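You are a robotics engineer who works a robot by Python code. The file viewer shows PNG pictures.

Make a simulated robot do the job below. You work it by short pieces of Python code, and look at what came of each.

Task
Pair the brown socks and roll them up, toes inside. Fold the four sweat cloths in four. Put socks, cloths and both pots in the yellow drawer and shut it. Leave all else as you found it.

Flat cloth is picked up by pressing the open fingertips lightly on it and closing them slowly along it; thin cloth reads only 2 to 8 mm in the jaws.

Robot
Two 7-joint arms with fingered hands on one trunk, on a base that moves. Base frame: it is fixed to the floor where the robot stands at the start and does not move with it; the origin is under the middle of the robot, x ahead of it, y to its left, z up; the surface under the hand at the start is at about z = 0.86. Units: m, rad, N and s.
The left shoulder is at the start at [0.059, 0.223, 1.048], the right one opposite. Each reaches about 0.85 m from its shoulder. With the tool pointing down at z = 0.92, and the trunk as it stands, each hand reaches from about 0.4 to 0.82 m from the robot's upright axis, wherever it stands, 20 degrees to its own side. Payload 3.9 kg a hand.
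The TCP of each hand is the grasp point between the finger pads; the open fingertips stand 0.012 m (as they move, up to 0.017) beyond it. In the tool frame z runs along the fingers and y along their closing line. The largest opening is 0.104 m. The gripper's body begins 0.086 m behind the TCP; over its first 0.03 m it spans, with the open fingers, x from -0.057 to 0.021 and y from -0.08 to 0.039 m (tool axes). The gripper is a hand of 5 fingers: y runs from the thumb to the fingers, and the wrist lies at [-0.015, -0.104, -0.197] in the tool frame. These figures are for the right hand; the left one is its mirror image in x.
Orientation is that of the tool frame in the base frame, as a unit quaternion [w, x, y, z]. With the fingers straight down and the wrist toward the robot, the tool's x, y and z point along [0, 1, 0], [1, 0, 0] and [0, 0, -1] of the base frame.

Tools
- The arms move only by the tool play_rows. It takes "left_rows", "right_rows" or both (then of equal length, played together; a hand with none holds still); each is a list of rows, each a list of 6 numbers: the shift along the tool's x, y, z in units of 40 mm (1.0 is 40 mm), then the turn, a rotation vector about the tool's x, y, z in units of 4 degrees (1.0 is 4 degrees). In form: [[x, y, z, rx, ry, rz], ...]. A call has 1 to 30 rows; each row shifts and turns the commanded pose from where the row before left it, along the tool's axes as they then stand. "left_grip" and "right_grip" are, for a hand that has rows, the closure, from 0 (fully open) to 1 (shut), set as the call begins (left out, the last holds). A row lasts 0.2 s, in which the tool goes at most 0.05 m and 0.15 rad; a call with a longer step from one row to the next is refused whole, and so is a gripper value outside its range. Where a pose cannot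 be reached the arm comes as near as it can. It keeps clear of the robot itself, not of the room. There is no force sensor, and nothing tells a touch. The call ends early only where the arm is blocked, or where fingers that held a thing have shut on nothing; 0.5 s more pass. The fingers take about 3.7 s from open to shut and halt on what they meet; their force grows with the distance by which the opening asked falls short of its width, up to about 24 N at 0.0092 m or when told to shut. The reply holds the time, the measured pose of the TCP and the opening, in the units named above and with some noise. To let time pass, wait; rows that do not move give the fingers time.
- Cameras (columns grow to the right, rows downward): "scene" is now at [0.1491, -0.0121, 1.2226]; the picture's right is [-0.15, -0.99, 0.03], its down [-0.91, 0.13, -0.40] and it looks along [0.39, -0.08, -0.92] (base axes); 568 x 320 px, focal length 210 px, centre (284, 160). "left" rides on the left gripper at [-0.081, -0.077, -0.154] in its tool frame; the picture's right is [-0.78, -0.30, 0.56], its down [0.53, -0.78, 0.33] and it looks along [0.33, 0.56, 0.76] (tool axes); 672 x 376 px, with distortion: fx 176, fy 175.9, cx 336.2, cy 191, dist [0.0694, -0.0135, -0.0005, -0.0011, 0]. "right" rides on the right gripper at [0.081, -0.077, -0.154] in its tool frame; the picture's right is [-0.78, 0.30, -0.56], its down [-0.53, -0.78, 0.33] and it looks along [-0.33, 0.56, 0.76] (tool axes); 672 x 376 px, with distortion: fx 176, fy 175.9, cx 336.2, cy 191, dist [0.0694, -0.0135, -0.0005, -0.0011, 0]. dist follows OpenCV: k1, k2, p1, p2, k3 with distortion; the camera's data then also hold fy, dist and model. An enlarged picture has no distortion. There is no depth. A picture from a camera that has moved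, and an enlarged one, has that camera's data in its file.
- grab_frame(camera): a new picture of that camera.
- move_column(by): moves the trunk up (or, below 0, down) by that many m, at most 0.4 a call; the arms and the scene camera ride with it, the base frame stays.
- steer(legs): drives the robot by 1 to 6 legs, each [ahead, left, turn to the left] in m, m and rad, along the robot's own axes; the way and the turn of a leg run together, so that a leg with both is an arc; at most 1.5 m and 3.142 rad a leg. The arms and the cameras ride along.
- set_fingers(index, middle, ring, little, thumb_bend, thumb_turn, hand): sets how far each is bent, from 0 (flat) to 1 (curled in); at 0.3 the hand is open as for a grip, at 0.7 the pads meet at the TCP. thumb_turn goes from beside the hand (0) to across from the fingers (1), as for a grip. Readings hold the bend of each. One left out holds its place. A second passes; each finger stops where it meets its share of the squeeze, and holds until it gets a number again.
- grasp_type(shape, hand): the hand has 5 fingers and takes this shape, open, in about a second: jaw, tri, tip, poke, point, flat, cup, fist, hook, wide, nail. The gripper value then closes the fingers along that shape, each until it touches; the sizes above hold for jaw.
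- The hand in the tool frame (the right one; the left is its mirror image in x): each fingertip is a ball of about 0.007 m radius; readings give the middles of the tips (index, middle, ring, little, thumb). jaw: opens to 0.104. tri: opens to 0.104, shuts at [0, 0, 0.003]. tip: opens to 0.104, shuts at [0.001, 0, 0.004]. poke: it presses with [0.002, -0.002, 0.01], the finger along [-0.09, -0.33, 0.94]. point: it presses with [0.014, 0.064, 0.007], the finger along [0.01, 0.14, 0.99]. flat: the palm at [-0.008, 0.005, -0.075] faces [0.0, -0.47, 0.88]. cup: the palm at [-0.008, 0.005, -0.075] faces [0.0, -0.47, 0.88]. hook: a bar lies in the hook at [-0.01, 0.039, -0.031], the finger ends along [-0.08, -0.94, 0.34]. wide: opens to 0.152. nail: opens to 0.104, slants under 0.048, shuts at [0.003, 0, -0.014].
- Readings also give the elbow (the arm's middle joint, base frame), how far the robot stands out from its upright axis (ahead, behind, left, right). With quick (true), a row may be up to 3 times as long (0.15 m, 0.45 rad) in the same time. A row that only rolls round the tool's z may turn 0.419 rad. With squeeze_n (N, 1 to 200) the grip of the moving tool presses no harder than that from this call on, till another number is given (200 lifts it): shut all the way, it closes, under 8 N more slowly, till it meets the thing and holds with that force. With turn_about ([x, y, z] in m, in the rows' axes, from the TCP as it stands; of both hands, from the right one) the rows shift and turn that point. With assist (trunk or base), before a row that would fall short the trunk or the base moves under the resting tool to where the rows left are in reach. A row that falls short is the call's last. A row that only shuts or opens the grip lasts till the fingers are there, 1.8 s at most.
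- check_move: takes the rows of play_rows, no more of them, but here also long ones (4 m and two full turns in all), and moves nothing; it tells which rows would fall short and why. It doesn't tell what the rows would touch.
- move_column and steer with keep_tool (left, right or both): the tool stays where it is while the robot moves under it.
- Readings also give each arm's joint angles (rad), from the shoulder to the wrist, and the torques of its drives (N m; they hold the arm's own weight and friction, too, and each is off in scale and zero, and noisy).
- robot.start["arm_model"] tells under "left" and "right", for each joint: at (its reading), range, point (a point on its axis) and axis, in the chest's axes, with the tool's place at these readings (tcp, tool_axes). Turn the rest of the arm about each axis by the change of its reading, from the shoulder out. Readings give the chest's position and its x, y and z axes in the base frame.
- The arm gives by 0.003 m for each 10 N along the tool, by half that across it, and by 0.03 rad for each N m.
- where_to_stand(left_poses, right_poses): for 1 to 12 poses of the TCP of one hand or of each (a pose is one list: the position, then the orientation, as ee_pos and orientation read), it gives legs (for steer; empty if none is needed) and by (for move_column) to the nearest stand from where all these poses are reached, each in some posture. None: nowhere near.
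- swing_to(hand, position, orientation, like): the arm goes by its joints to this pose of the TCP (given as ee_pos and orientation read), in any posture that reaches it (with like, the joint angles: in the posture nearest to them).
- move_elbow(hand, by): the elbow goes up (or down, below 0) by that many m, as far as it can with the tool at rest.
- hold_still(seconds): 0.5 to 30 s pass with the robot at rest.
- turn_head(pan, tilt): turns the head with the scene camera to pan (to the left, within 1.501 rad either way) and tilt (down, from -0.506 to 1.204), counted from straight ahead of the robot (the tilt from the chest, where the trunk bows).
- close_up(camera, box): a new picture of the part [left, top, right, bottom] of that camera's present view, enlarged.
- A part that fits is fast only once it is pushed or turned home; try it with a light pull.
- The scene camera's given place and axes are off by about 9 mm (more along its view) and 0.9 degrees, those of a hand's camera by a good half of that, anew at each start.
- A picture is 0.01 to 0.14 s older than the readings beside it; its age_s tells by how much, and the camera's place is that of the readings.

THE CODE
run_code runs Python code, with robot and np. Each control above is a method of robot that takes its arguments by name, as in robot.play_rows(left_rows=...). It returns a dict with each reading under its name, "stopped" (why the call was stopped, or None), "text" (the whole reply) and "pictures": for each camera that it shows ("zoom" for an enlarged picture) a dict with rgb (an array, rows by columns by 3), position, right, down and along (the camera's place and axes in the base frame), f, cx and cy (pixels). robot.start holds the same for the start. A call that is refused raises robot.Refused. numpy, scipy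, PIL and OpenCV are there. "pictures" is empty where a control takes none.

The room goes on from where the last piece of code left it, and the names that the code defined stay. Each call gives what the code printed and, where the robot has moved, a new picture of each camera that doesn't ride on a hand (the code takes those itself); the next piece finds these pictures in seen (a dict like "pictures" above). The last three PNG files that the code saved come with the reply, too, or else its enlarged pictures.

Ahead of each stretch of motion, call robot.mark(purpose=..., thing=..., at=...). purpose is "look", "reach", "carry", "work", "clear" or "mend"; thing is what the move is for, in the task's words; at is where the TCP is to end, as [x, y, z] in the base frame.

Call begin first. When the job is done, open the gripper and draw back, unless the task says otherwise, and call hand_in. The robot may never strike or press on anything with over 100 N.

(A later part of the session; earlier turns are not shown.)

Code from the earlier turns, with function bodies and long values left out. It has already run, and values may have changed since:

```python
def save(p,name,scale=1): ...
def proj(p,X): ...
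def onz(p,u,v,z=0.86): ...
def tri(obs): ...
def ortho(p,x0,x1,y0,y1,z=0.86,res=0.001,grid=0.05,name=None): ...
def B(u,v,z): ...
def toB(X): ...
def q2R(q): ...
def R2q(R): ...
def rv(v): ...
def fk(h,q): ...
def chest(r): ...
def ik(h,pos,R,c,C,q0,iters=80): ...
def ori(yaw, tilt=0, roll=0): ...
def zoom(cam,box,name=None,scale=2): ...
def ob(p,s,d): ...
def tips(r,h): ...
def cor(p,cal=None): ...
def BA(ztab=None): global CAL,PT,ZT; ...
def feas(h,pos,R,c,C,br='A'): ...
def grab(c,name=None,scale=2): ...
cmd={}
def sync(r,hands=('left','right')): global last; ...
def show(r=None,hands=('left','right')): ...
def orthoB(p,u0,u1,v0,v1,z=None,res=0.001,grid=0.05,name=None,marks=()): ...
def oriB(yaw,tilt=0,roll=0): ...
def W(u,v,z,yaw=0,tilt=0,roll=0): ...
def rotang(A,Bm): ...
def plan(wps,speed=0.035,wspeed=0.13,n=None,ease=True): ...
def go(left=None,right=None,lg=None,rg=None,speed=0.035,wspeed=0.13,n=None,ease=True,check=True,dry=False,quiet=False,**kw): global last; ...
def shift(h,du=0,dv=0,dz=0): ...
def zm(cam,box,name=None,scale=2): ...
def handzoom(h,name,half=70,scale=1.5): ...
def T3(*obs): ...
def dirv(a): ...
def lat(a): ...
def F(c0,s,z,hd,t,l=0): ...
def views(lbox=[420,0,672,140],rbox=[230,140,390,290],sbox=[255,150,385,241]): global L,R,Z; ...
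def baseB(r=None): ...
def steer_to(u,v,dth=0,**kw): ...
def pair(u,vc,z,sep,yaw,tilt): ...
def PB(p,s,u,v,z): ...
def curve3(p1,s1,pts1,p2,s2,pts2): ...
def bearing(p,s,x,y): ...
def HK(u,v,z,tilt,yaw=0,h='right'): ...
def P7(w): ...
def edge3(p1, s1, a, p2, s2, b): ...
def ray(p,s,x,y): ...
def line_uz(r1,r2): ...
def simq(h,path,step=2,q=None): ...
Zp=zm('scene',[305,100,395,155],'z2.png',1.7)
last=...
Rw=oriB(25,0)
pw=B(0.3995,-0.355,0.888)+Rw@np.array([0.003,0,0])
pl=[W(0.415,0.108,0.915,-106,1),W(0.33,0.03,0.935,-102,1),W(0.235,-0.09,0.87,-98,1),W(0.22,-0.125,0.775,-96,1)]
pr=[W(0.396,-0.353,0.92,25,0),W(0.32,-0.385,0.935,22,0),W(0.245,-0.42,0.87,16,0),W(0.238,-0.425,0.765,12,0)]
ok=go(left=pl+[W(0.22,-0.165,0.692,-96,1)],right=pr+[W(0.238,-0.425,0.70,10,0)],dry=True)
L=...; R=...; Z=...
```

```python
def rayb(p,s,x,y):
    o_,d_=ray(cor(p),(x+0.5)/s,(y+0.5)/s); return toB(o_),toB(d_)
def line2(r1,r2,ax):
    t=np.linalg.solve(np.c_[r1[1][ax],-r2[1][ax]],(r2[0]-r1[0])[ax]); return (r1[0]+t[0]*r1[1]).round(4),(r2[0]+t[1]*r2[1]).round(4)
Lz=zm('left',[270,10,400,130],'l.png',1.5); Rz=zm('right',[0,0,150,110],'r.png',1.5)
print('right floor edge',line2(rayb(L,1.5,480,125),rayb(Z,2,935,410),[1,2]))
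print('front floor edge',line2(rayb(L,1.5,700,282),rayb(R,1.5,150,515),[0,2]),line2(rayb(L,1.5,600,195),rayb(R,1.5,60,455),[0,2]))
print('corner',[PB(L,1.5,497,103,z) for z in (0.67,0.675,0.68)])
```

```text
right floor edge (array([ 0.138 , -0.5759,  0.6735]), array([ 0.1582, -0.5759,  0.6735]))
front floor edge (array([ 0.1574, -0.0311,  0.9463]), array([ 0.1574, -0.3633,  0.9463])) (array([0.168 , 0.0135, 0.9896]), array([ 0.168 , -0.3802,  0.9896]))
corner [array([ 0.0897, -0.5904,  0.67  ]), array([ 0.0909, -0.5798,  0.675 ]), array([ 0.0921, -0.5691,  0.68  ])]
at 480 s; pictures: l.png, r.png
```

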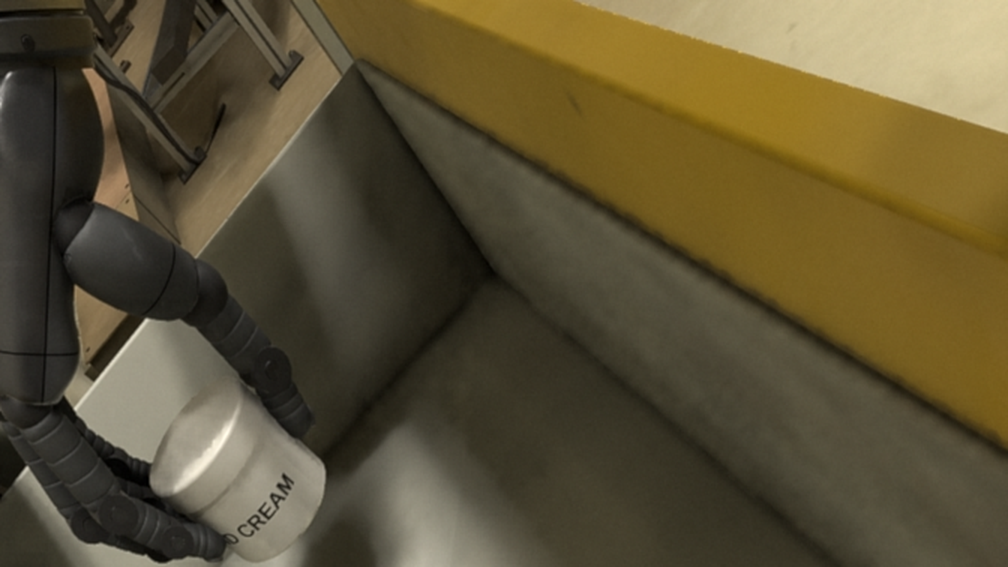

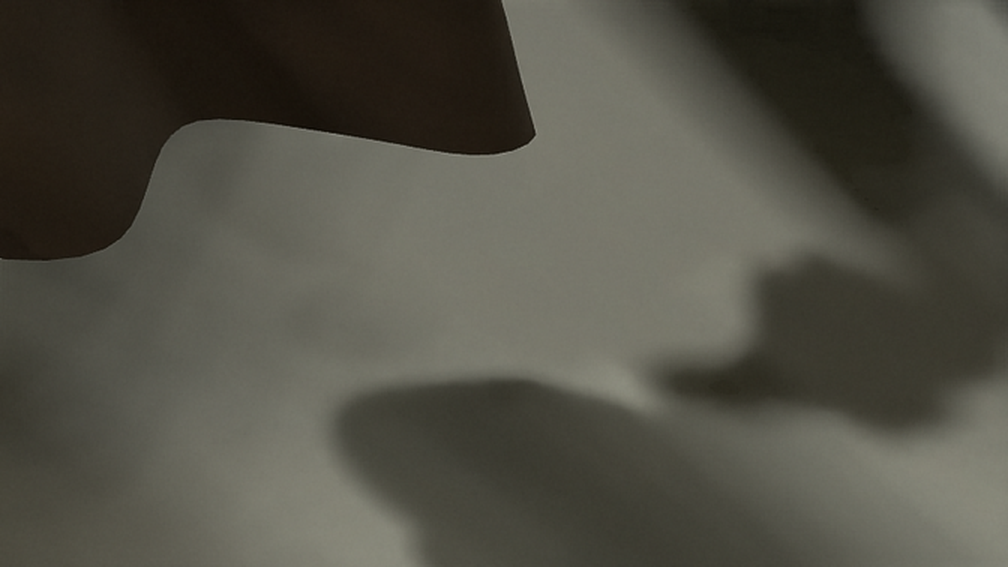

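```python
for x,y in [(535,135),(470,155),(210,120),(60,260)]:
    o_,d_=rayb(Rz,1.5,x,y); print([ (o_+d_*(v-o_[1])/d_[1]).round(3).tolist() for v in (-0.125,-0.145)])
L2=zm('left',[270,150,410,300],'l.png',1.5); Z2=zm('scene',[262,185,322,235],'z.png',1.7)
```

```text
[[0.256, -0.125, 0.705], [0.247, -0.145, 0.723]]
[[0.245, -0.125, 0.702], [0.237, -0.145, 0.72]]
[[0.217, -0.125, 0.711], [0.211, -0.145, 0.729]]
[[0.191, -0.125, 0.692], [0.187, -0.145, 0.711]]
at 480 s; pictures: l.png, z.png
```

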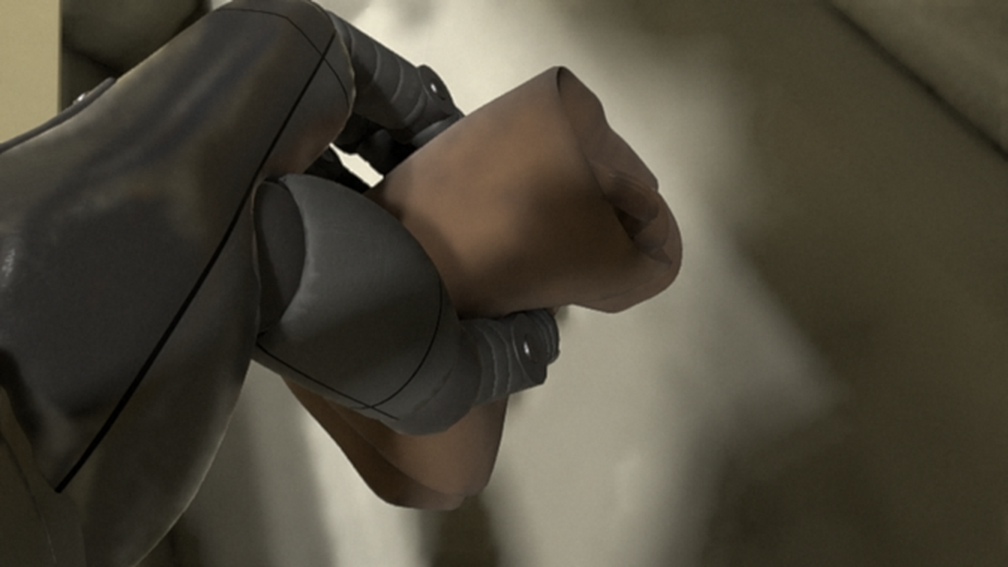

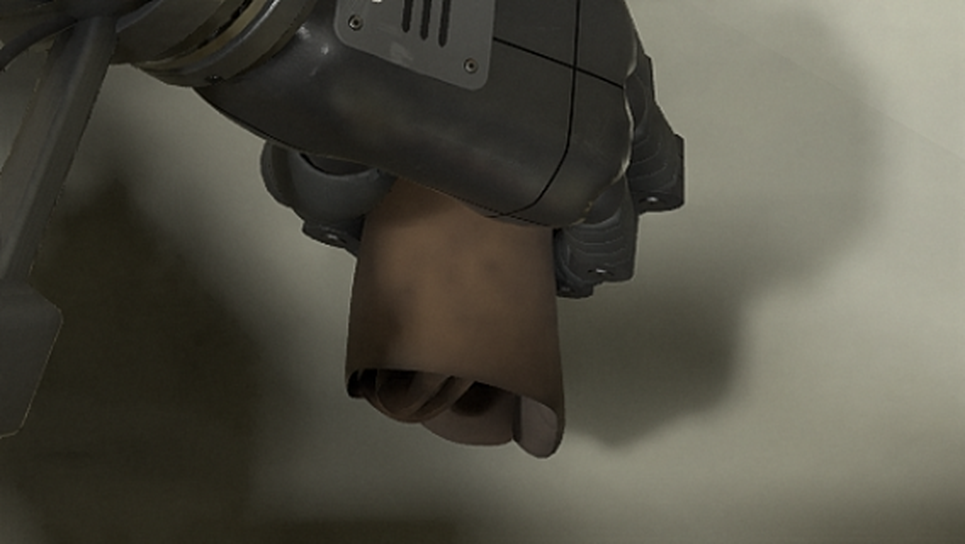

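```python
pl=[W(0.22,-0.125,0.738,-96,1),W(0.218,-0.144,0.724,-96,1),W(0.216,-0.168,0.704,-96,1),W(0.214,-0.186,0.691,-96,1)]
pr=[W(0.238,-0.425,0.74,11,0),W(0.238,-0.425,0.724,10,0),W(0.238,-0.425,0.711,10,0),W(0.238,-0.425,0.7018,10,0)]
go(left=pl,right=pr,speed=0.014)
L=zm('left',[270,150,430,300],'l.png',1.5); R=zm('right',[0,0,400,300],'r.png',1.5); Z=zm('scene',[262,180,422,250],'z.png',1.7)
```

```text
t 483.7 stopped None base [-0.0165, -0.1108, 0.378] chest [-0.0357, -0.1216, 1.1802] pitch 1.9
left uvz [ 0.2148 -0.1854  0.6909] err mm [ 0.8  0.6 -0.1] rot err [0.1 0.1 0.1] gap 0.0268 bend [0.62, 0.61, 0.65, 0.65, 0.58, 1.0]
   tipz [0.6875 0.6881 0.691  0.7028 0.6868] q [1.033, 0.304, -1.868, 1.677, 1.037, -0.562, -0.157] tau [12.21, -1.92, 4.2, 4.93, -0.11, 0.91, -0.01] elbow [0.23 0.2  1.  ]
right uvz [ 0.2398 -0.4246  0.7009] err mm [ 1.8  0.4 -0.9] rot err [ 0.1 -0.1 -0.1] gap 0.0453 bend [0.54, 0.53, 0.58, 0.59, 0.53, 1.0]
   tipz [0.6969 0.6969 0.7    0.7131 0.698 ] q [0.586, 1.346, -1.539, 2.058, -0.093, -0.604, 1.48] tau [5.28, 8.86, 4.82, 3.52, -0.35, 0.02, -0.02] elbow [ 0.   -0.64  1.1 ]
at 485 s; pictures: scene, l.png, r.png, z.png
```

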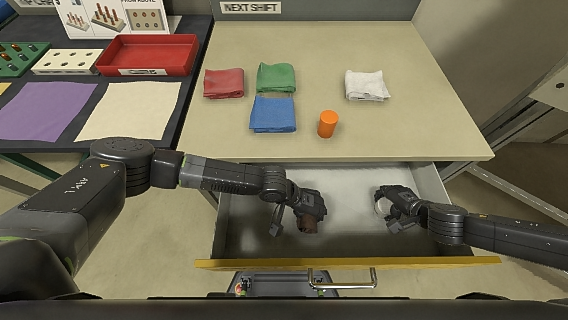

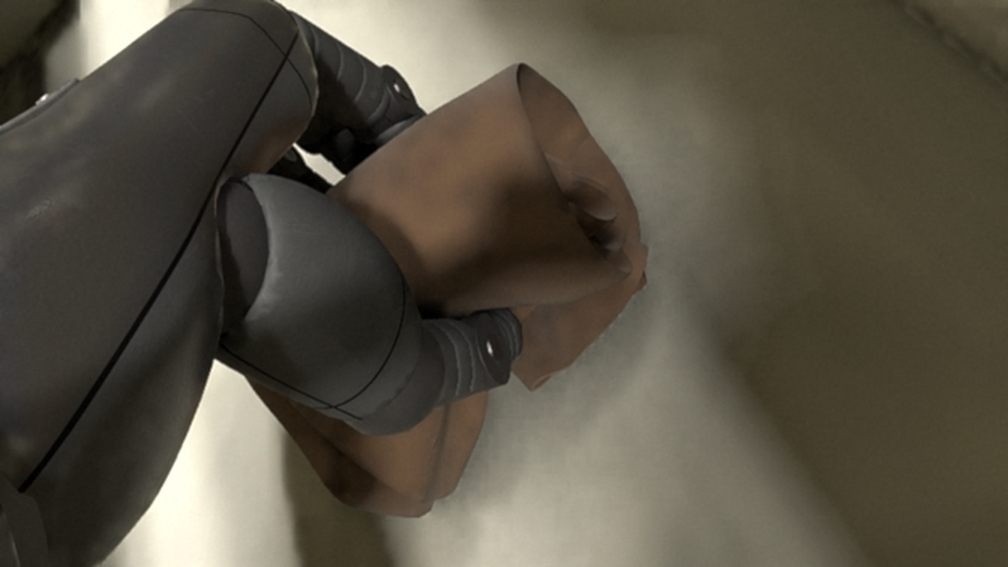

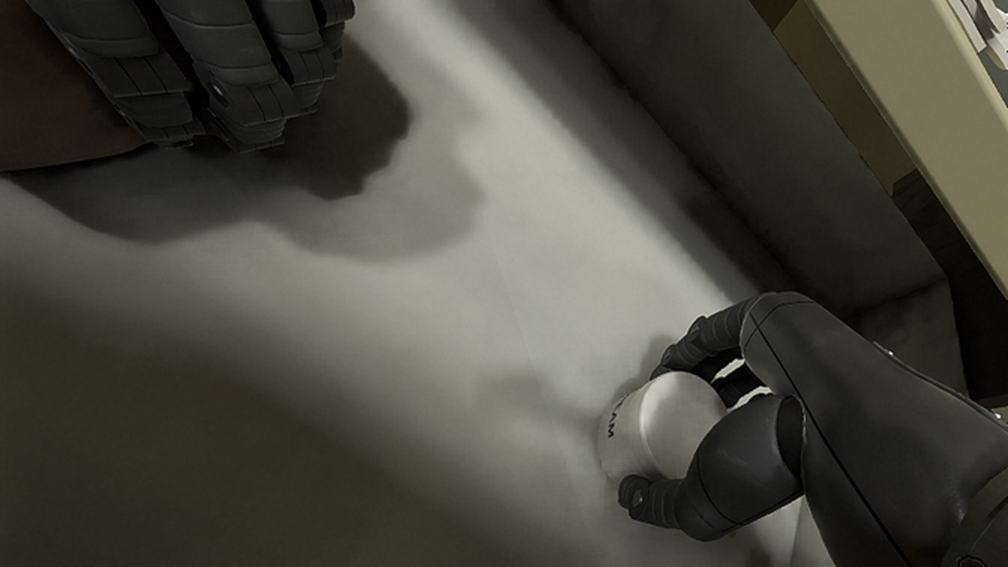

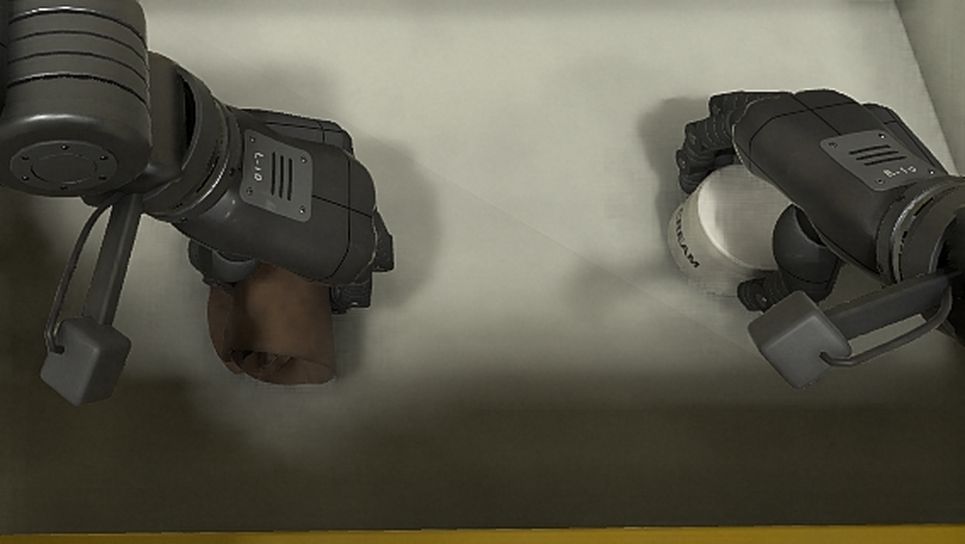

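```python
print(T3((L,1.5,533,391),(Z,1.7,213,347)), PB(L,1.5,533,391,0.676))
go(left=shift('left',0,0,-0.002),right=shift('right',0,0,-0.002),n=1,ease=False)
robot.mark(purpose='clear',thing='sock roll and white pot',at=B(0.22,-0.17,0.80).tolist())
go(left=cmd['left'],right=cmd['right'],lg=0.12,rg=0.25,n=8,ease=False)
L=zm('left',[270,150,430,300],'l.png',1.5); Z=zm('scene',[262,180,422,250],'z.png',1.7)
```

```text
(array([ 0.1842, -0.1386,  0.7358]), [0.0128, 0.0128]) [ 0.2203 -0.1512  0.676 ]
t 487.8 stopped None base [-0.0165, -0.1108, 0.378] chest [-0.0357, -0.1217, 1.1803] pitch 1.9
left uvz [ 0.2147 -0.1854  0.6894] err mm [0.7 0.6 0.4] rot err [0.1 0.1 0.1] gap 0.0268 bend [0.62, 0.61, 0.65, 0.65, 0.58, 1.0]
   tipz [0.686  0.6866 0.6895 0.7013 0.6853] q [1.031, 0.302, -1.869, 1.672, 1.038, -0.559, -0.159] tau [11.24, -0.97, 4.39, 5.2, -0.21, 0.81, -0.05] elbow [0.23 0.2  1.  ]
right uvz [ 0.2396 -0.4247  0.6996] err mm [ 1.6  0.3 -0.2] rot err [ 0.2 -0.1 -0.1] gap 0.0453 bend [0.54, 0.53, 0.58, 0.59, 0.53, 1.0]
   tipz [0.6956 0.6955 0.6987 0.7118 0.6967] q [0.583, 1.344, -1.538, 2.054, -0.093, -0.602, 1.48] tau [5.39, 8.66, 4.82, 3.01, -0.53, 0.02, -0.02] elbow [ 0.   -0.64  1.1 ]
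t 490.8 stopped None base [-0.0165, -0.1108, 0.378] chest [-0.0358, -0.1216, 1.1802] pitch 1.9
left uvz [ 0.2147 -0.1853  0.6893] err mm [0.7 0.7 0.3] rot err [0.1 0.1 0.1] gap 0.0905 bend [0.35, 0.35, 0.35, 0.36, 0.36, 0.98]
   tipz [0.6859 0.6865 0.6895 0.7069 0.6858] q [1.031, 0.302, -1.869, 1.672, 1.038, -0.559, -0.161] tau [11.24, -1.36, 4.63, 4.9, -0.11, 0.95, 0.03] elbow [0.23 0.2  1.  ]
right uvz [ 0.2397 -0.4245  0.6996] err mm [ 1.7  0.5 -0.2] rot err [ 0.2 -0.1 -0.1] gap 0.0799 bend [0.4, 0.4, 0.4, 0.4, 0.39, 0.99]
   tipz [0.695  0.6956 0.6992 0.7139 0.6972] q [0.583, 1.344, -1.538, 2.054, -0.093, -0.602, 1.48] tau [5.53, 9.05, 4.88, 3.05, -0.43, 0.04, -0.04] elbow [ 0.   -0.64  1.1 ]
at 491 s; pictures: scene, l.png, z.png
```

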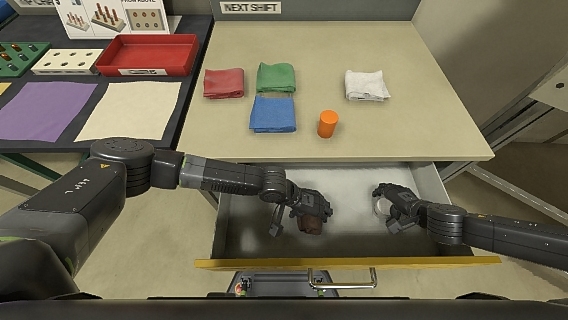

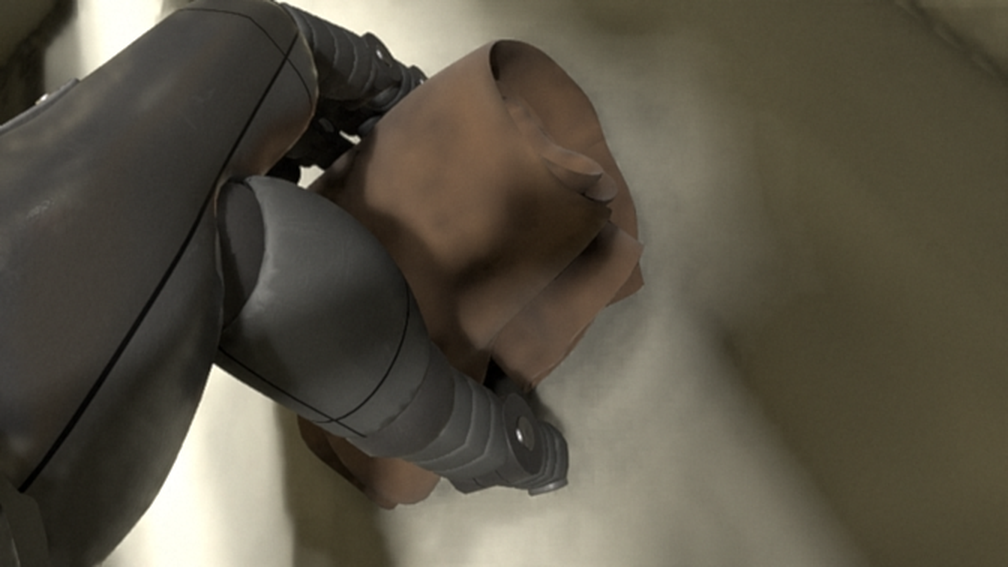

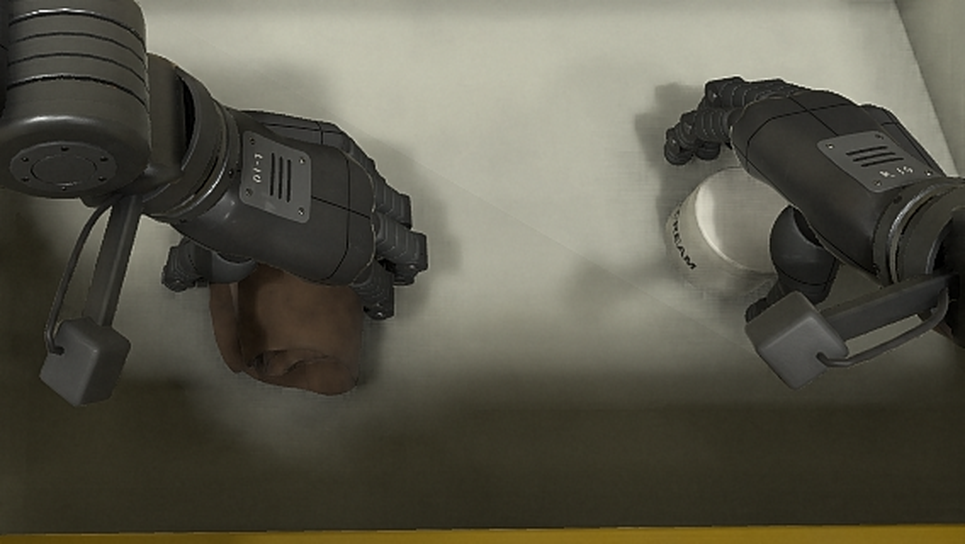

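```python
robot.mark(purpose='reach',thing='orange pot and blue sweat cloth',at=B(0.44,-0.083,0.876).tolist())
Rw=oriB(25,0); po=B(0.4195,-0.2325,0.905)+Rw@np.array([0.003,0,0])
pl=[W(0.215,-0.184,0.76,-95,1),W(0.24,-0.12,0.875,-70,2),W(0.33,-0.04,0.935,-40,5),W(0.42,0.0,0.95,-15,8)]
pr=[W(0.239,-0.425,0.77,12,0),W(0.25,-0.42,0.875,16,0),W(0.33,-0.36,0.95,22,0),(po+[0,0,0.065],Rw)]
ok=go(left=pl,right=pr,dry=True); simq('left',pl,3); simq('right',pr,3)
if ok:
    go(left=pl,right=pr,speed=0.036)
    R=zm('right',[230,130,410,300],'r.png',1.5); L=zm('left',[280,60,560,300],'l.png',1.5); Z=zm('scene',[262,180,422,250],'z.png',1.7)
```

```text
CHECK 17 rows: every row is in reach
   0 0.0 [ 1.05  0.31 -1.86  1.7   1.04 -0.58 -0.14] [[0.23, 0.2, 1.01], [0.24, -0.08, 0.9]]
   3 0.0 [ 1.14  0.4  -1.74  1.97  0.95 -0.77  0.14] [[0.24, 0.23, 1.04], [0.23, -0.07, 0.98]]
   6 0.0 [ 1.19  0.6  -1.58  2.24  0.85 -0.98  0.5 ] [[0.22, 0.29, 1.07], [0.22, -0.01, 1.07]]
   9 0.0 [ 1.24  0.77 -1.45  2.31  0.82 -1.09  0.74] [[0.2, 0.34, 1.09], [0.23, 0.03, 1.11]]
   12 0.0 [ 1.26  0.82 -1.37  2.23  0.75 -1.2   0.96] [[0.19, 0.35, 1.1], [0.26, 0.05, 1.13]]
   15 0.0 [ 1.27  0.77 -1.34  2.11  0.67 -1.3   1.11] [[0.2, 0.33, 1.1], [0.3, 0.05, 1.13]]
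   0 0.0 [ 0.6   1.37 -1.54  2.08 -0.07 -0.6   1.46] [[-0.0, -0.64, 1.11], [0.14, -0.46, 0.91]]
   3 0.0 [ 0.77  1.56 -1.49  2.3   0.31 -0.62  1.15] [[-0.03, -0.65, 1.16], [0.14, -0.46, 1.0]]
   6 0.0 [ 0.91  1.66 -1.3   2.41  0.84 -0.72  0.76] [[-0.05, -0.65, 1.19], [0.16, -0.46, 1.09]]
   9 0.0 [ 1.07  1.36 -1.12  2.3   1.09 -1.04  0.61] [[0.03, -0.64, 1.14], [0.23, -0.42, 1.15]]
   12 0.0 [ 1.18  1.03 -1.12  2.14  1.05 -1.23  0.65] [[0.12, -0.6, 1.11], [0.29, -0.35, 1.16]]
   15 0.0 [ 1.24  0.79 -1.16  2.    0.99 -1.31  0.69] [[0.18, -0.54, 1.1], [0.33, -0.29, 1.17]]
t 495.3 stopped None base [-0.0165, -0.1108, 0.378] chest [-0.0351, -0.1193, 1.1799] pitch 2.0
left uvz [4.215e-01 4.000e-04 9.495e-01] err mm [ 1.5  0.4 -0.5] rot err [ 0.  -0.   0.2] gap 0.0905 bend [0.35, 0.35, 0.35, 0.36, 0.36, 0.98]
   tipz [0.9526 0.9531 0.9561 0.9733 0.9397] q [1.269, 0.766, -1.34, 2.11, 0.668, -1.302, 1.108] tau [12.3, 1.27, 5.02, 2.19, -1.37, 0.4, 0.03] elbow [0.2  0.33 1.1 ]
right uvz [ 0.419  -0.2301  0.9696] err mm [ 0.8 -0.3 -0.4] rot err [-0.2  0.1  0.2] gap 0.0799 bend [0.4, 0.4, 0.4, 0.4, 0.39, 0.99]
   tipz [0.9654 0.9659 0.9694 0.9841 0.9668] q [1.218, 0.791, -1.127, 2.009, 0.981, -1.316, 0.689] tau [13.84, 2.05, 7.36, 1.71, -0.4, 0.66, -0.03] elbow [ 0.18 -0.54  1.1 ]
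at 495 s; pictures: scene, r.png, l.png, z.png
```

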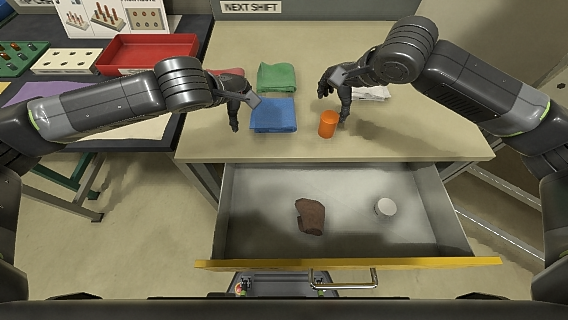

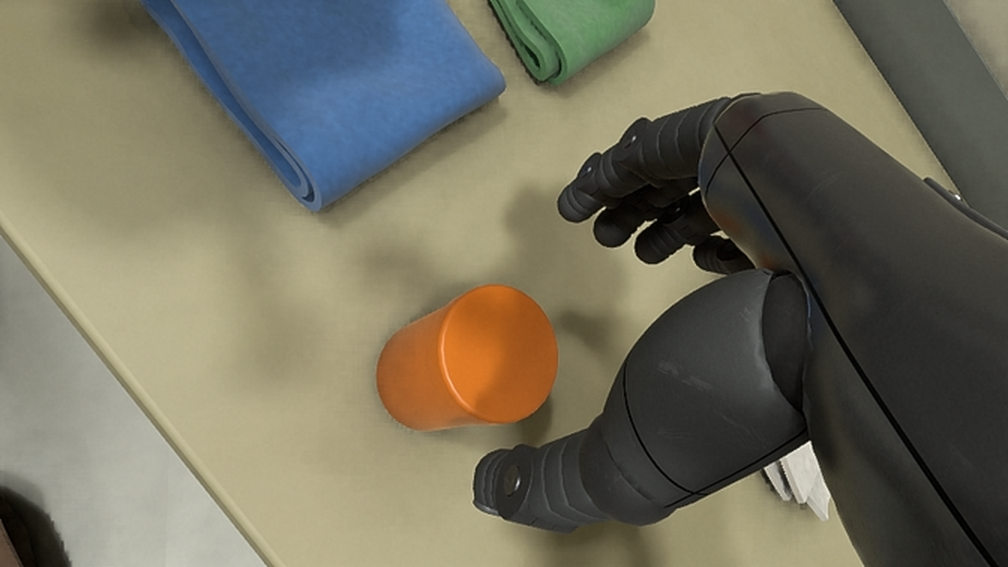

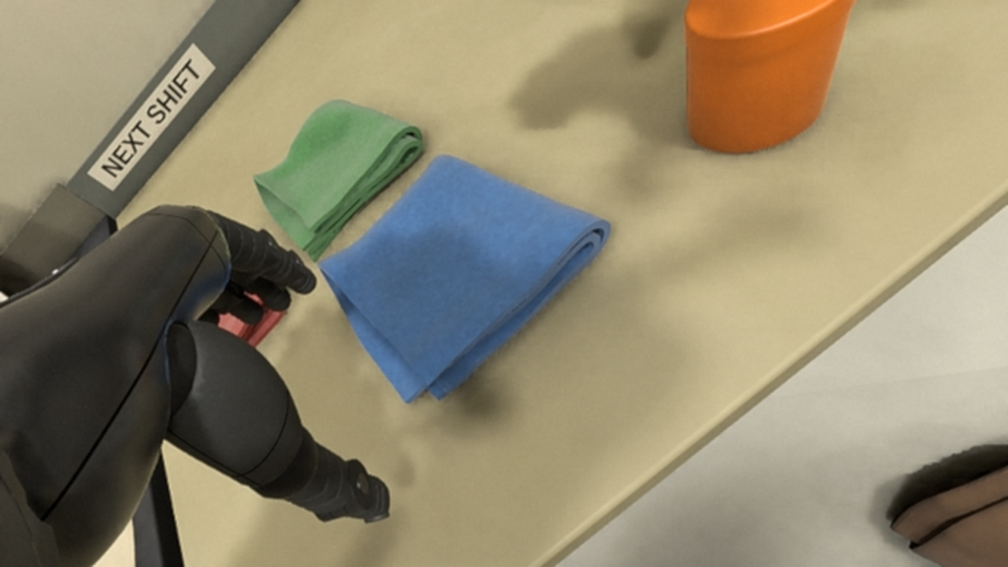

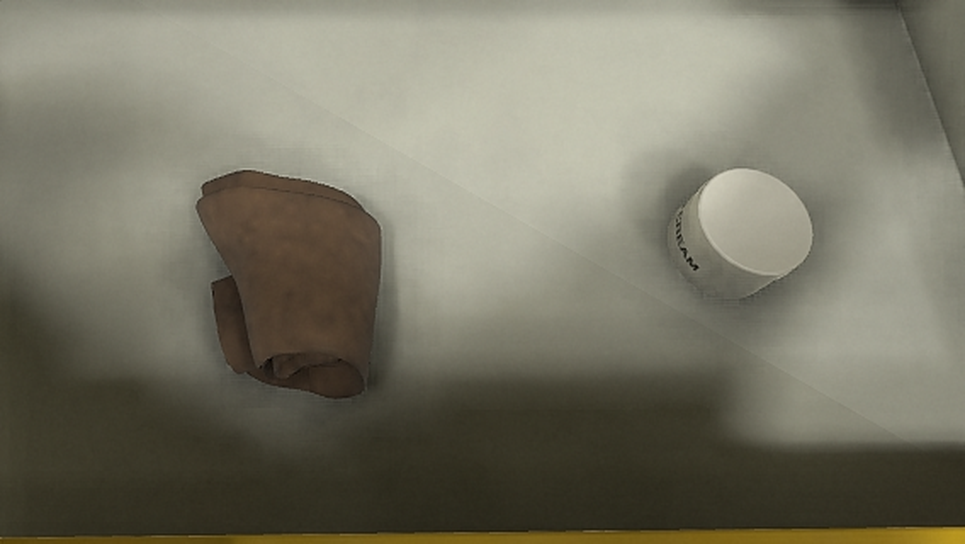

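```python
print('roll',[PB(Z,1.7,x,y,z) for x,y,z in [(197,205,0.70),(382,230,0.69),(365,390,0.685),(212,285,0.68),(240,172,0.70)]],'pot',PB(Z,1.7,755,222,0.723))
print('orange',T3((R,1.5,499,354),(Zp,1.7,288,168)))
print('blue',[PB(L,1.5,x,y,z) for x,y,z in [(438,399,0.863),(520,327,0.863),(590,258,0.863),(510,310,0.877),(408,403,0.872)]])
go(right=(po,Rw),speed=0.022,quiet=True)
go(right=cmd['right'],rg=0.66,n=9,ease=False,squeeze_n=12)
R=zm('right',[230,130,410,300],'r.png',1.5); Zb=zm('scene',[240,90,310,140],'z.png',1.7)
```

```text
roll [array([ 0.2568, -0.142 ,  0.7   ]), array([ 0.2453, -0.2418,  0.69  ]), array([ 0.1637, -0.2246,  0.685 ]), array([ 0.2195, -0.1496,  0.68  ]), array([ 0.2752, -0.1661,  0.7   ])] pot [ 0.2368 -0.4272  0.723 ]
orange (array([ 0.4177, -0.2321,  0.9312]), [0.0005, 0.0005])
blue [array([ 0.422 , -0.0213,  0.863 ]), array([ 0.4206, -0.0814,  0.863 ]), array([ 0.4226, -0.1324,  0.863 ]), array([ 0.4244, -0.083 ,  0.877 ]), array([ 0.428 , -0.0078,  0.872 ])]
t 499.5 stopped None base [-0.0165, -0.1108, 0.378] chest [-0.0351, -0.1194, 1.1803] pitch 1.9
right uvz [ 0.4193 -0.2299  0.9044] err mm [ 1.1 -0.1 -0.6] rot err [-0.2  0.1  0.2] gap 0.0397 bend [0.55, 0.55, 0.6, 0.6, 0.55, 1.0]
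   tipz [0.9008 0.9009 0.905  0.9161 0.9012] q [1.107, 0.796, -1.203, 1.977, 0.848, -1.187, 0.703] tau [13.84, 2.01, 7.26, 2.24, -0.45, 0.58, -0.04] elbow [ 0.17 -0.54  1.07]
at 500 s; pictures: scene, r.png, z.png
```

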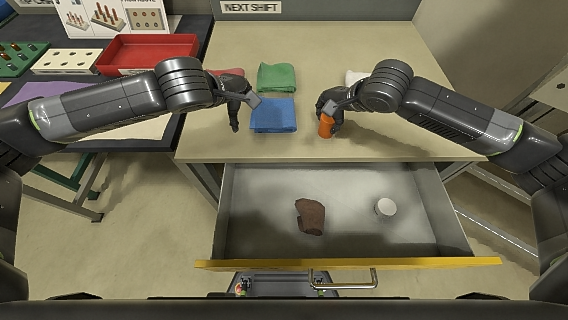

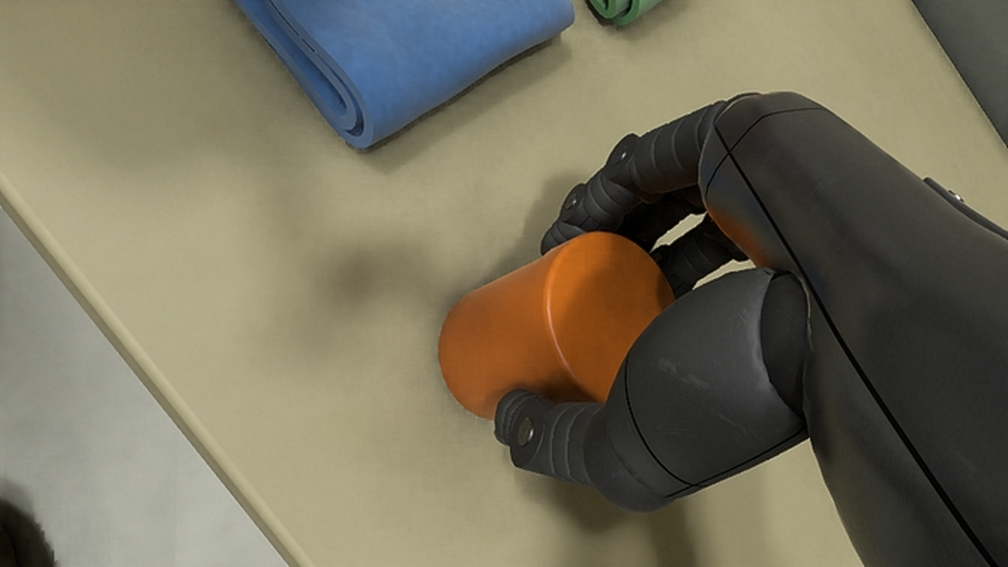

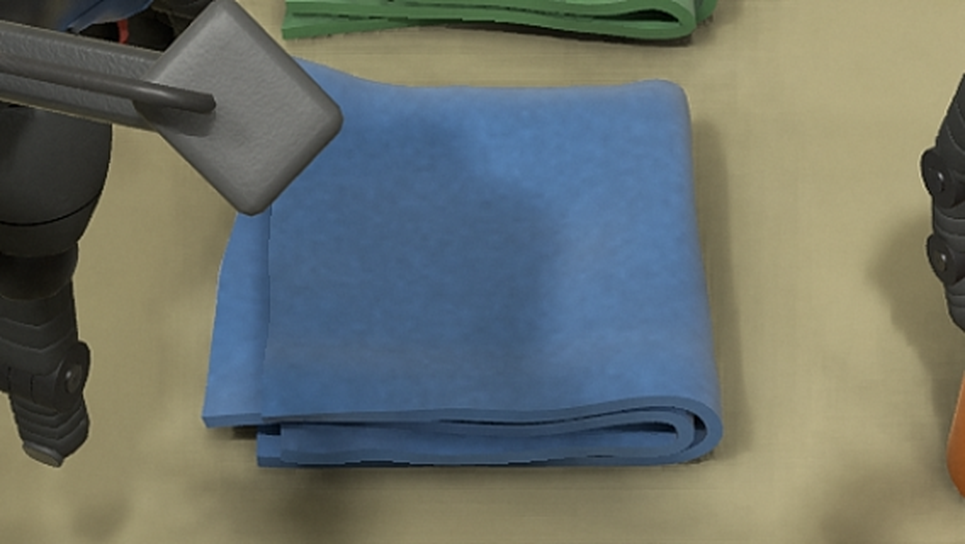

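```python
robot.mark(purpose='carry',thing='orange pot into the yellow drawer',at=B(0.238,-0.498,0.718).tolist())
pr=[W(0.414,-0.237,0.935,24,0),W(0.33,-0.37,0.945,16,0),W(0.248,-0.48,0.885,8,0),W(0.238,-0.498,0.78,4,0),W(0.238,-0.498,0.7175,4,0)]
pl=[W(0.422,-0.003,0.949,-14,8),W(0.43,-0.04,0.94,-8,8),W(0.44,-0.075,0.92,-2,8),W(0.442,-0.08,0.90,0,8),W(0.442,-0.08,0.892,0,8)]
ok=go(left=pl,right=pr,dry=True); simq('right',pr,3)
if ok:
    go(left=pl,right=pr,lg=0.46,speed=0.033)
    R=zm('right',[200,130,410,320],'r.png',1.5); L=zm('left',[262,130,442,300],'l.png',1.5); Z=zm('scene',[350,175,470,245],'z.png',1.7)
    print(toB(tips(last,'left')).round(4))
```

```text
CHECK 17 rows: every row is in reach
   0 0.0 [ 1.13  0.8  -1.19  1.99  0.88 -1.22  0.7 ] [[0.17, -0.55, 1.08], [0.33, -0.29, 1.12]]
   3 0.0 [ 1.12  1.01 -1.13  2.15  0.94 -1.23  0.75] [[0.13, -0.59, 1.1], [0.29, -0.34, 1.14]]
   6 0.0 [ 1.01  1.42 -1.09  2.32  1.03 -1.03  0.72] [[0.01, -0.64, 1.15], [0.22, -0.42, 1.14]]
   9 0.0 [ 0.86  1.78 -1.24  2.36  0.93 -0.64  0.74] [[-0.08, -0.64, 1.22], [0.16, -0.5, 1.1]]
   12 0.0 [ 0.85  1.73 -1.53  2.24  0.47 -0.48  1.08] [[-0.07, -0.65, 1.2], [0.14, -0.52, 1.02]]
   15 0.0 [ 0.83  1.52 -1.75  2.03 -0.07 -0.46  1.58] [[-0.02, -0.65, 1.15], [0.13, -0.52, 0.93]]
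   16 0.0 [ 0.81  1.49 -1.76  2.   -0.13 -0.46  1.63] [[-0.02, -0.65, 1.14], [0.13, -0.52, 0.91]]
t 504.2 stopped None base [-0.0165, -0.1108, 0.378] chest [-0.0353, -0.1215, 1.1798] pitch 1.9
left uvz [ 0.4426 -0.0802  0.8921] err mm [ 0.6 -0.2  0.1] rot err [0.1 0.  0.1] gap 0.0565 bend [0.48, 0.49, 0.48, 0.48, 0.48, 1.0]
   tipz [0.8931 0.8932 0.8969 0.9084 0.8844] q [1.208, 0.407, -1.447, 1.859, 0.435, -1.515, 1.424] tau [14.41, 0.17, 5.33, 2.84, -1.3, 0.25, 0.01] elbow [0.25 0.23 1.06]
right uvz [ 0.2398 -0.4981  0.717 ] err mm [ 1.8 -0.1 -0.5] rot err [-0.   0.2  0.1] gap 0.0399 bend [0.55, 0.55, 0.6, 0.6, 0.55, 1.0]
   tipz [0.7139 0.7134 0.7175 0.7286 0.7139] q [0.787, 1.492, -1.73, 1.998, -0.117, -0.459, 1.621] tau [5.55, 8.61, 4.9, 2.26, -0.24, -0.13, -0.07] elbow [-0.02 -0.65  1.14]
[[ 0.479  -0.0862  0.8931]
 [ 0.4779 -0.0693  0.8932]
 [ 0.4788 -0.052   0.8969]
 [ 0.4781 -0.0374  0.9084]
 [ 0.4073 -0.08    0.8844]]
at 504 s; pictures: scene, r.png, l.png, z.png
```

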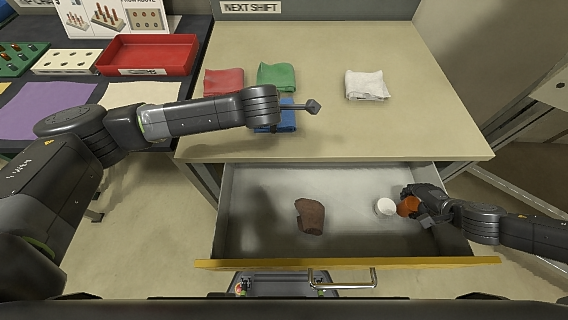

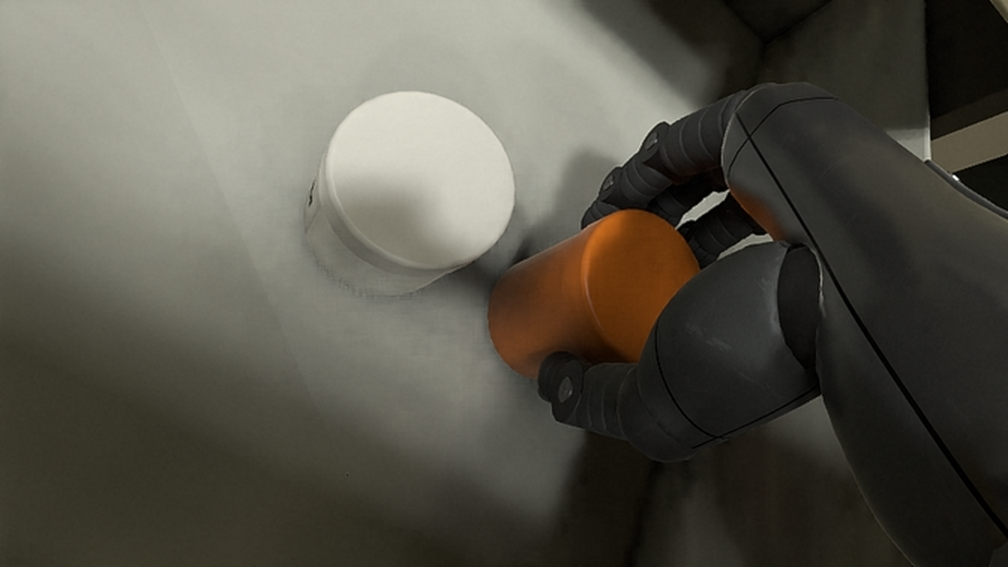

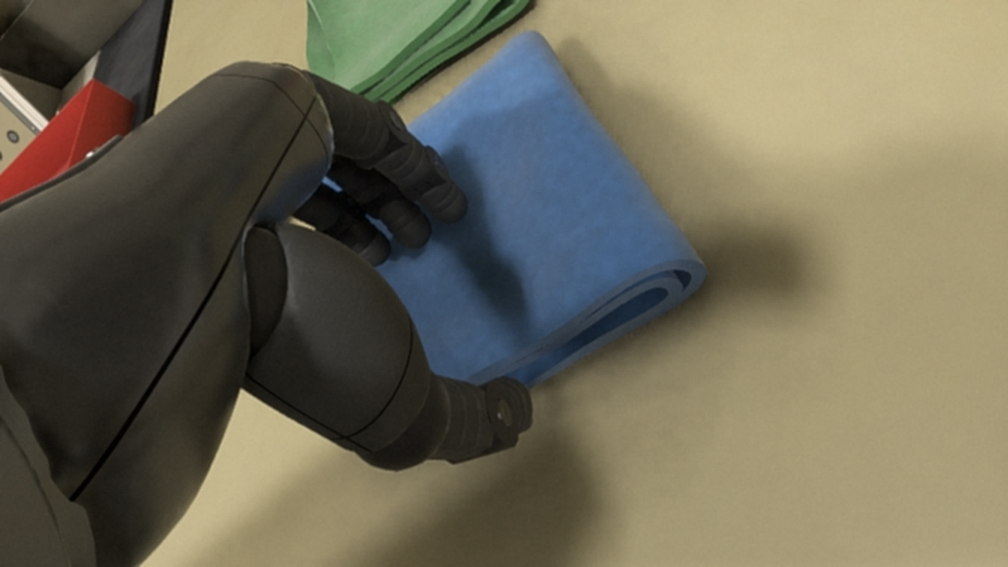

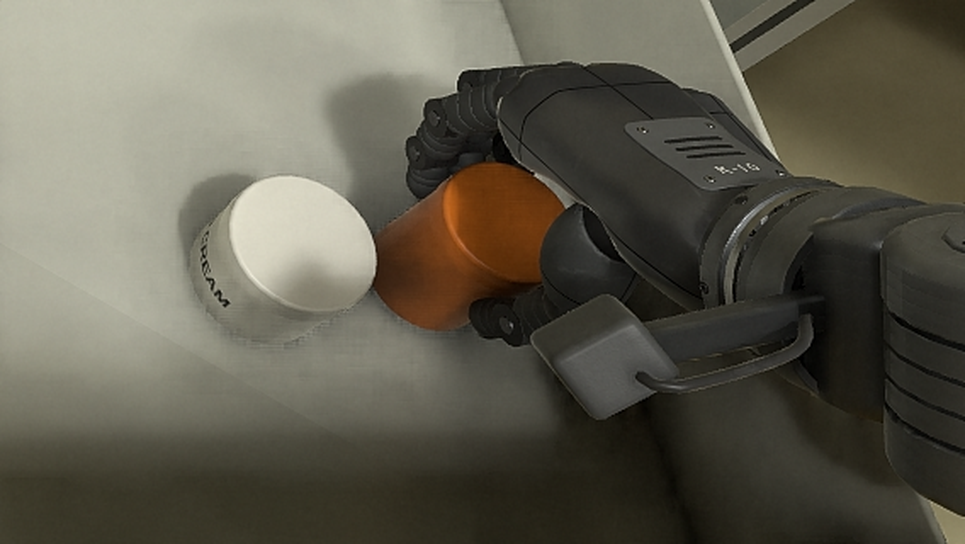

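```python
robot.mark(purpose='reach',thing='blue sweat cloth',at=B(0.455,-0.08,0.875).tolist())
go(left=W(0.4435,-0.08,0.8752,0,7.5),right=cmd['right'],rg=0.28,n=5,ease=True)
L0=zm('left',[262,130,442,300],'l0.png',1.5)
go(left=W(0.459,-0.08,0.8742,0,17),right=W(0.24,-0.498,0.80,5,0),lg=1.0,n=10,ease=False,squeeze_n=12)
L=zm('left',[262,130,442,300],'l.png',1.5); Z=zm('scene',[350,175,470,245],'z.png',1.7)
```

```text
t 505.7 stopped None base [-0.0165, -0.1108, 0.378] chest [-0.036, -0.1216, 1.1799] pitch 1.9
left uvz [ 0.4444 -0.08    0.8771] err mm [ 0.9 -0.   1.9] rot err [-0.3  0.1  0.1] gap 0.0562 bend [0.48, 0.49, 0.48, 0.48, 0.48, 1.0]
   tipz [0.8782 0.8784 0.882  0.8934 0.8694] q [1.182, 0.403, -1.457, 1.831, 0.408, -1.485, 1.426] tau [11.87, -0.34, 3.96, 2.78, -0.63, 0.09, -0.01] elbow [0.25 0.23 1.05]
right uvz [ 0.2396 -0.4985  0.7171] err mm [ 1.6 -0.5 -0.4] rot err [-0.   0.2  0.1] gap 0.0744 bend [0.42, 0.41, 0.41, 0.44, 0.41, 0.99]
   tipz [0.7131 0.713  0.7165 0.7312 0.7144] q [0.789, 1.492, -1.73, 1.997, -0.117, -0.457, 1.621] tau [5.01, 9.52, 4.87, 2.01, -0.33, -0.04, -0.03] elbow [-0.02 -0.65  1.14]
t 509.0 stopped None base [-0.0165, -0.1108, 0.378] chest [-0.0365, -0.1218, 1.1798] pitch 1.9
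left uvz [ 0.4595 -0.0803  0.8783] err mm [ 0.5 -0.3  4.1] rot err [-0.3 -0.2  0.2] gap 0.0091 bend [0.67, 0.68, 0.71, 0.71, 0.64, 1.0]
   tipz [0.8776 0.8786 0.8794 0.8915 0.8715] q [1.15, 0.41, -1.504, 1.847, 0.195, -1.454, 1.492] tau [10.26, 0.08, 3.61, 2.79, -0.02, 0.07, -0.03] elbow [0.24 0.23 1.04]
right uvz [ 0.2414 -0.4979  0.799 ] err mm [ 1.4  0.1 -1. ] rot err [-0.1  0.2  0.1] gap 0.0745 bend [0.42, 0.41, 0.41, 0.44, 0.41, 0.99]
   tipz [0.7951 0.795  0.7984 0.8133 0.7962] q [0.85, 1.679, -1.593, 2.189, 0.33, -0.471, 1.204] tau [3.89, 8.02, 5.78, 1.75, -0.22, 0.2, -0.07] elbow [-0.06 -0.65  1.19]
at 509 s; pictures: scene, l0.png, l.png, z.png
```

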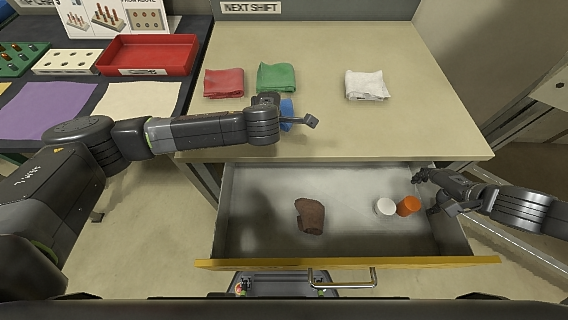

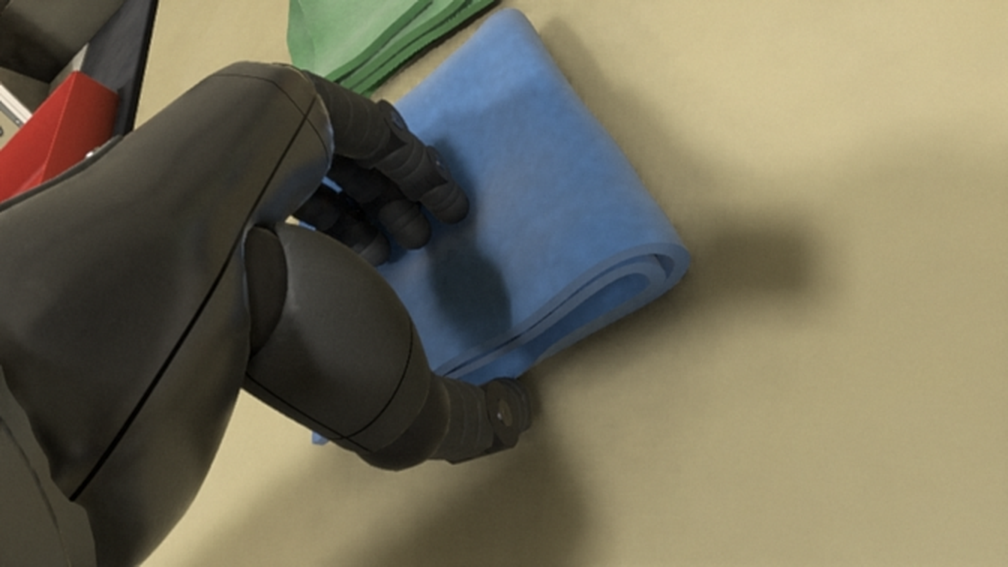

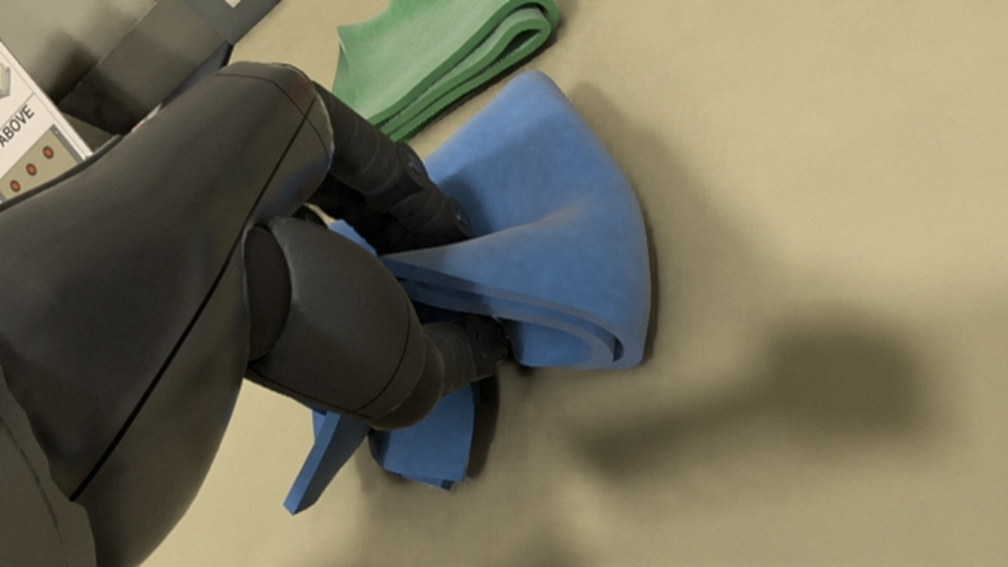

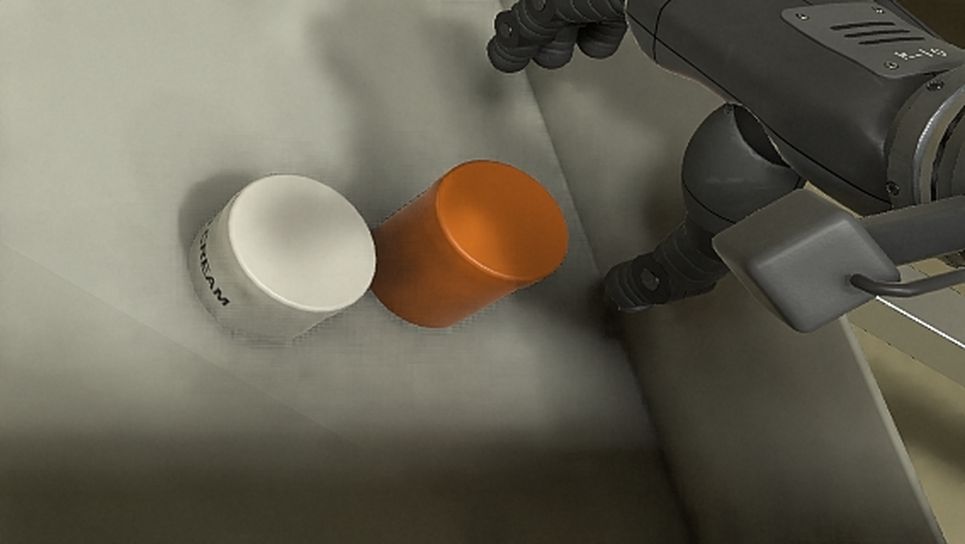

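```python
robot.mark(purpose='carry',thing='blue sweat cloth into the yellow drawer',at=B(0.24,-0.035,0.70).tolist())
pr=[W(0.25,-0.485,0.885,8,0),W(0.36,-0.43,0.935,8,3),W(0.50,-0.385,0.945,5,6)]
pl=[W(0.460,-0.08,0.89,0,15),W(0.463,-0.08,0.912,0,12),W(0.468,-0.08,0.94,0,8)]
go(left=pl,right=pr,speed=0.036)
L=zm('left',[262,100,482,320],'l.png',1.5); R=zm('right',[0,0,330,220],'r.png',1.5); Z=zm('scene',[230,60,340,140],'z.png',1.7)
```

```text
t 512.8 stopped None base [-0.0165, -0.1108, 0.378] chest [-0.0344, -0.1205, 1.1806] pitch 2.0
left uvz [ 0.4694 -0.0793  0.9393] err mm [ 1.4  0.7 -0.7] rot err [-0.1  0.1 -0. ] gap 0.0081 bend [0.68, 0.68, 0.71, 0.71, 0.65, 1.0]
   tipz [0.9369 0.9368 0.9399 0.9521 0.9335] q [1.279, 0.389, -1.367, 1.806, 0.522, -1.534, 1.337] tau [14.25, 0.46, 4.93, 3.08, -1.34, 0.3, 0.01] elbow [0.26 0.23 1.08]
right uvz [ 0.5013 -0.3853  0.9441] err mm [ 1.3 -0.3 -0.9] rot err [-0.   0.   0.2] gap 0.0745 bend [0.42, 0.41, 0.41, 0.44, 0.41, 0.99]
   tipz [0.9447 0.9446 0.9482 0.9631 0.9366] q [1.162, 0.995, -1.133, 1.768, 0.887, -1.068, 0.71] tau [13.73, 4.17, 8.08, 2.04, -0.6, 0.52, -0.02] elbow [ 0.13 -0.59  1.1 ]
at 513 s; pictures: scene, l.png, r.png, z.png
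```

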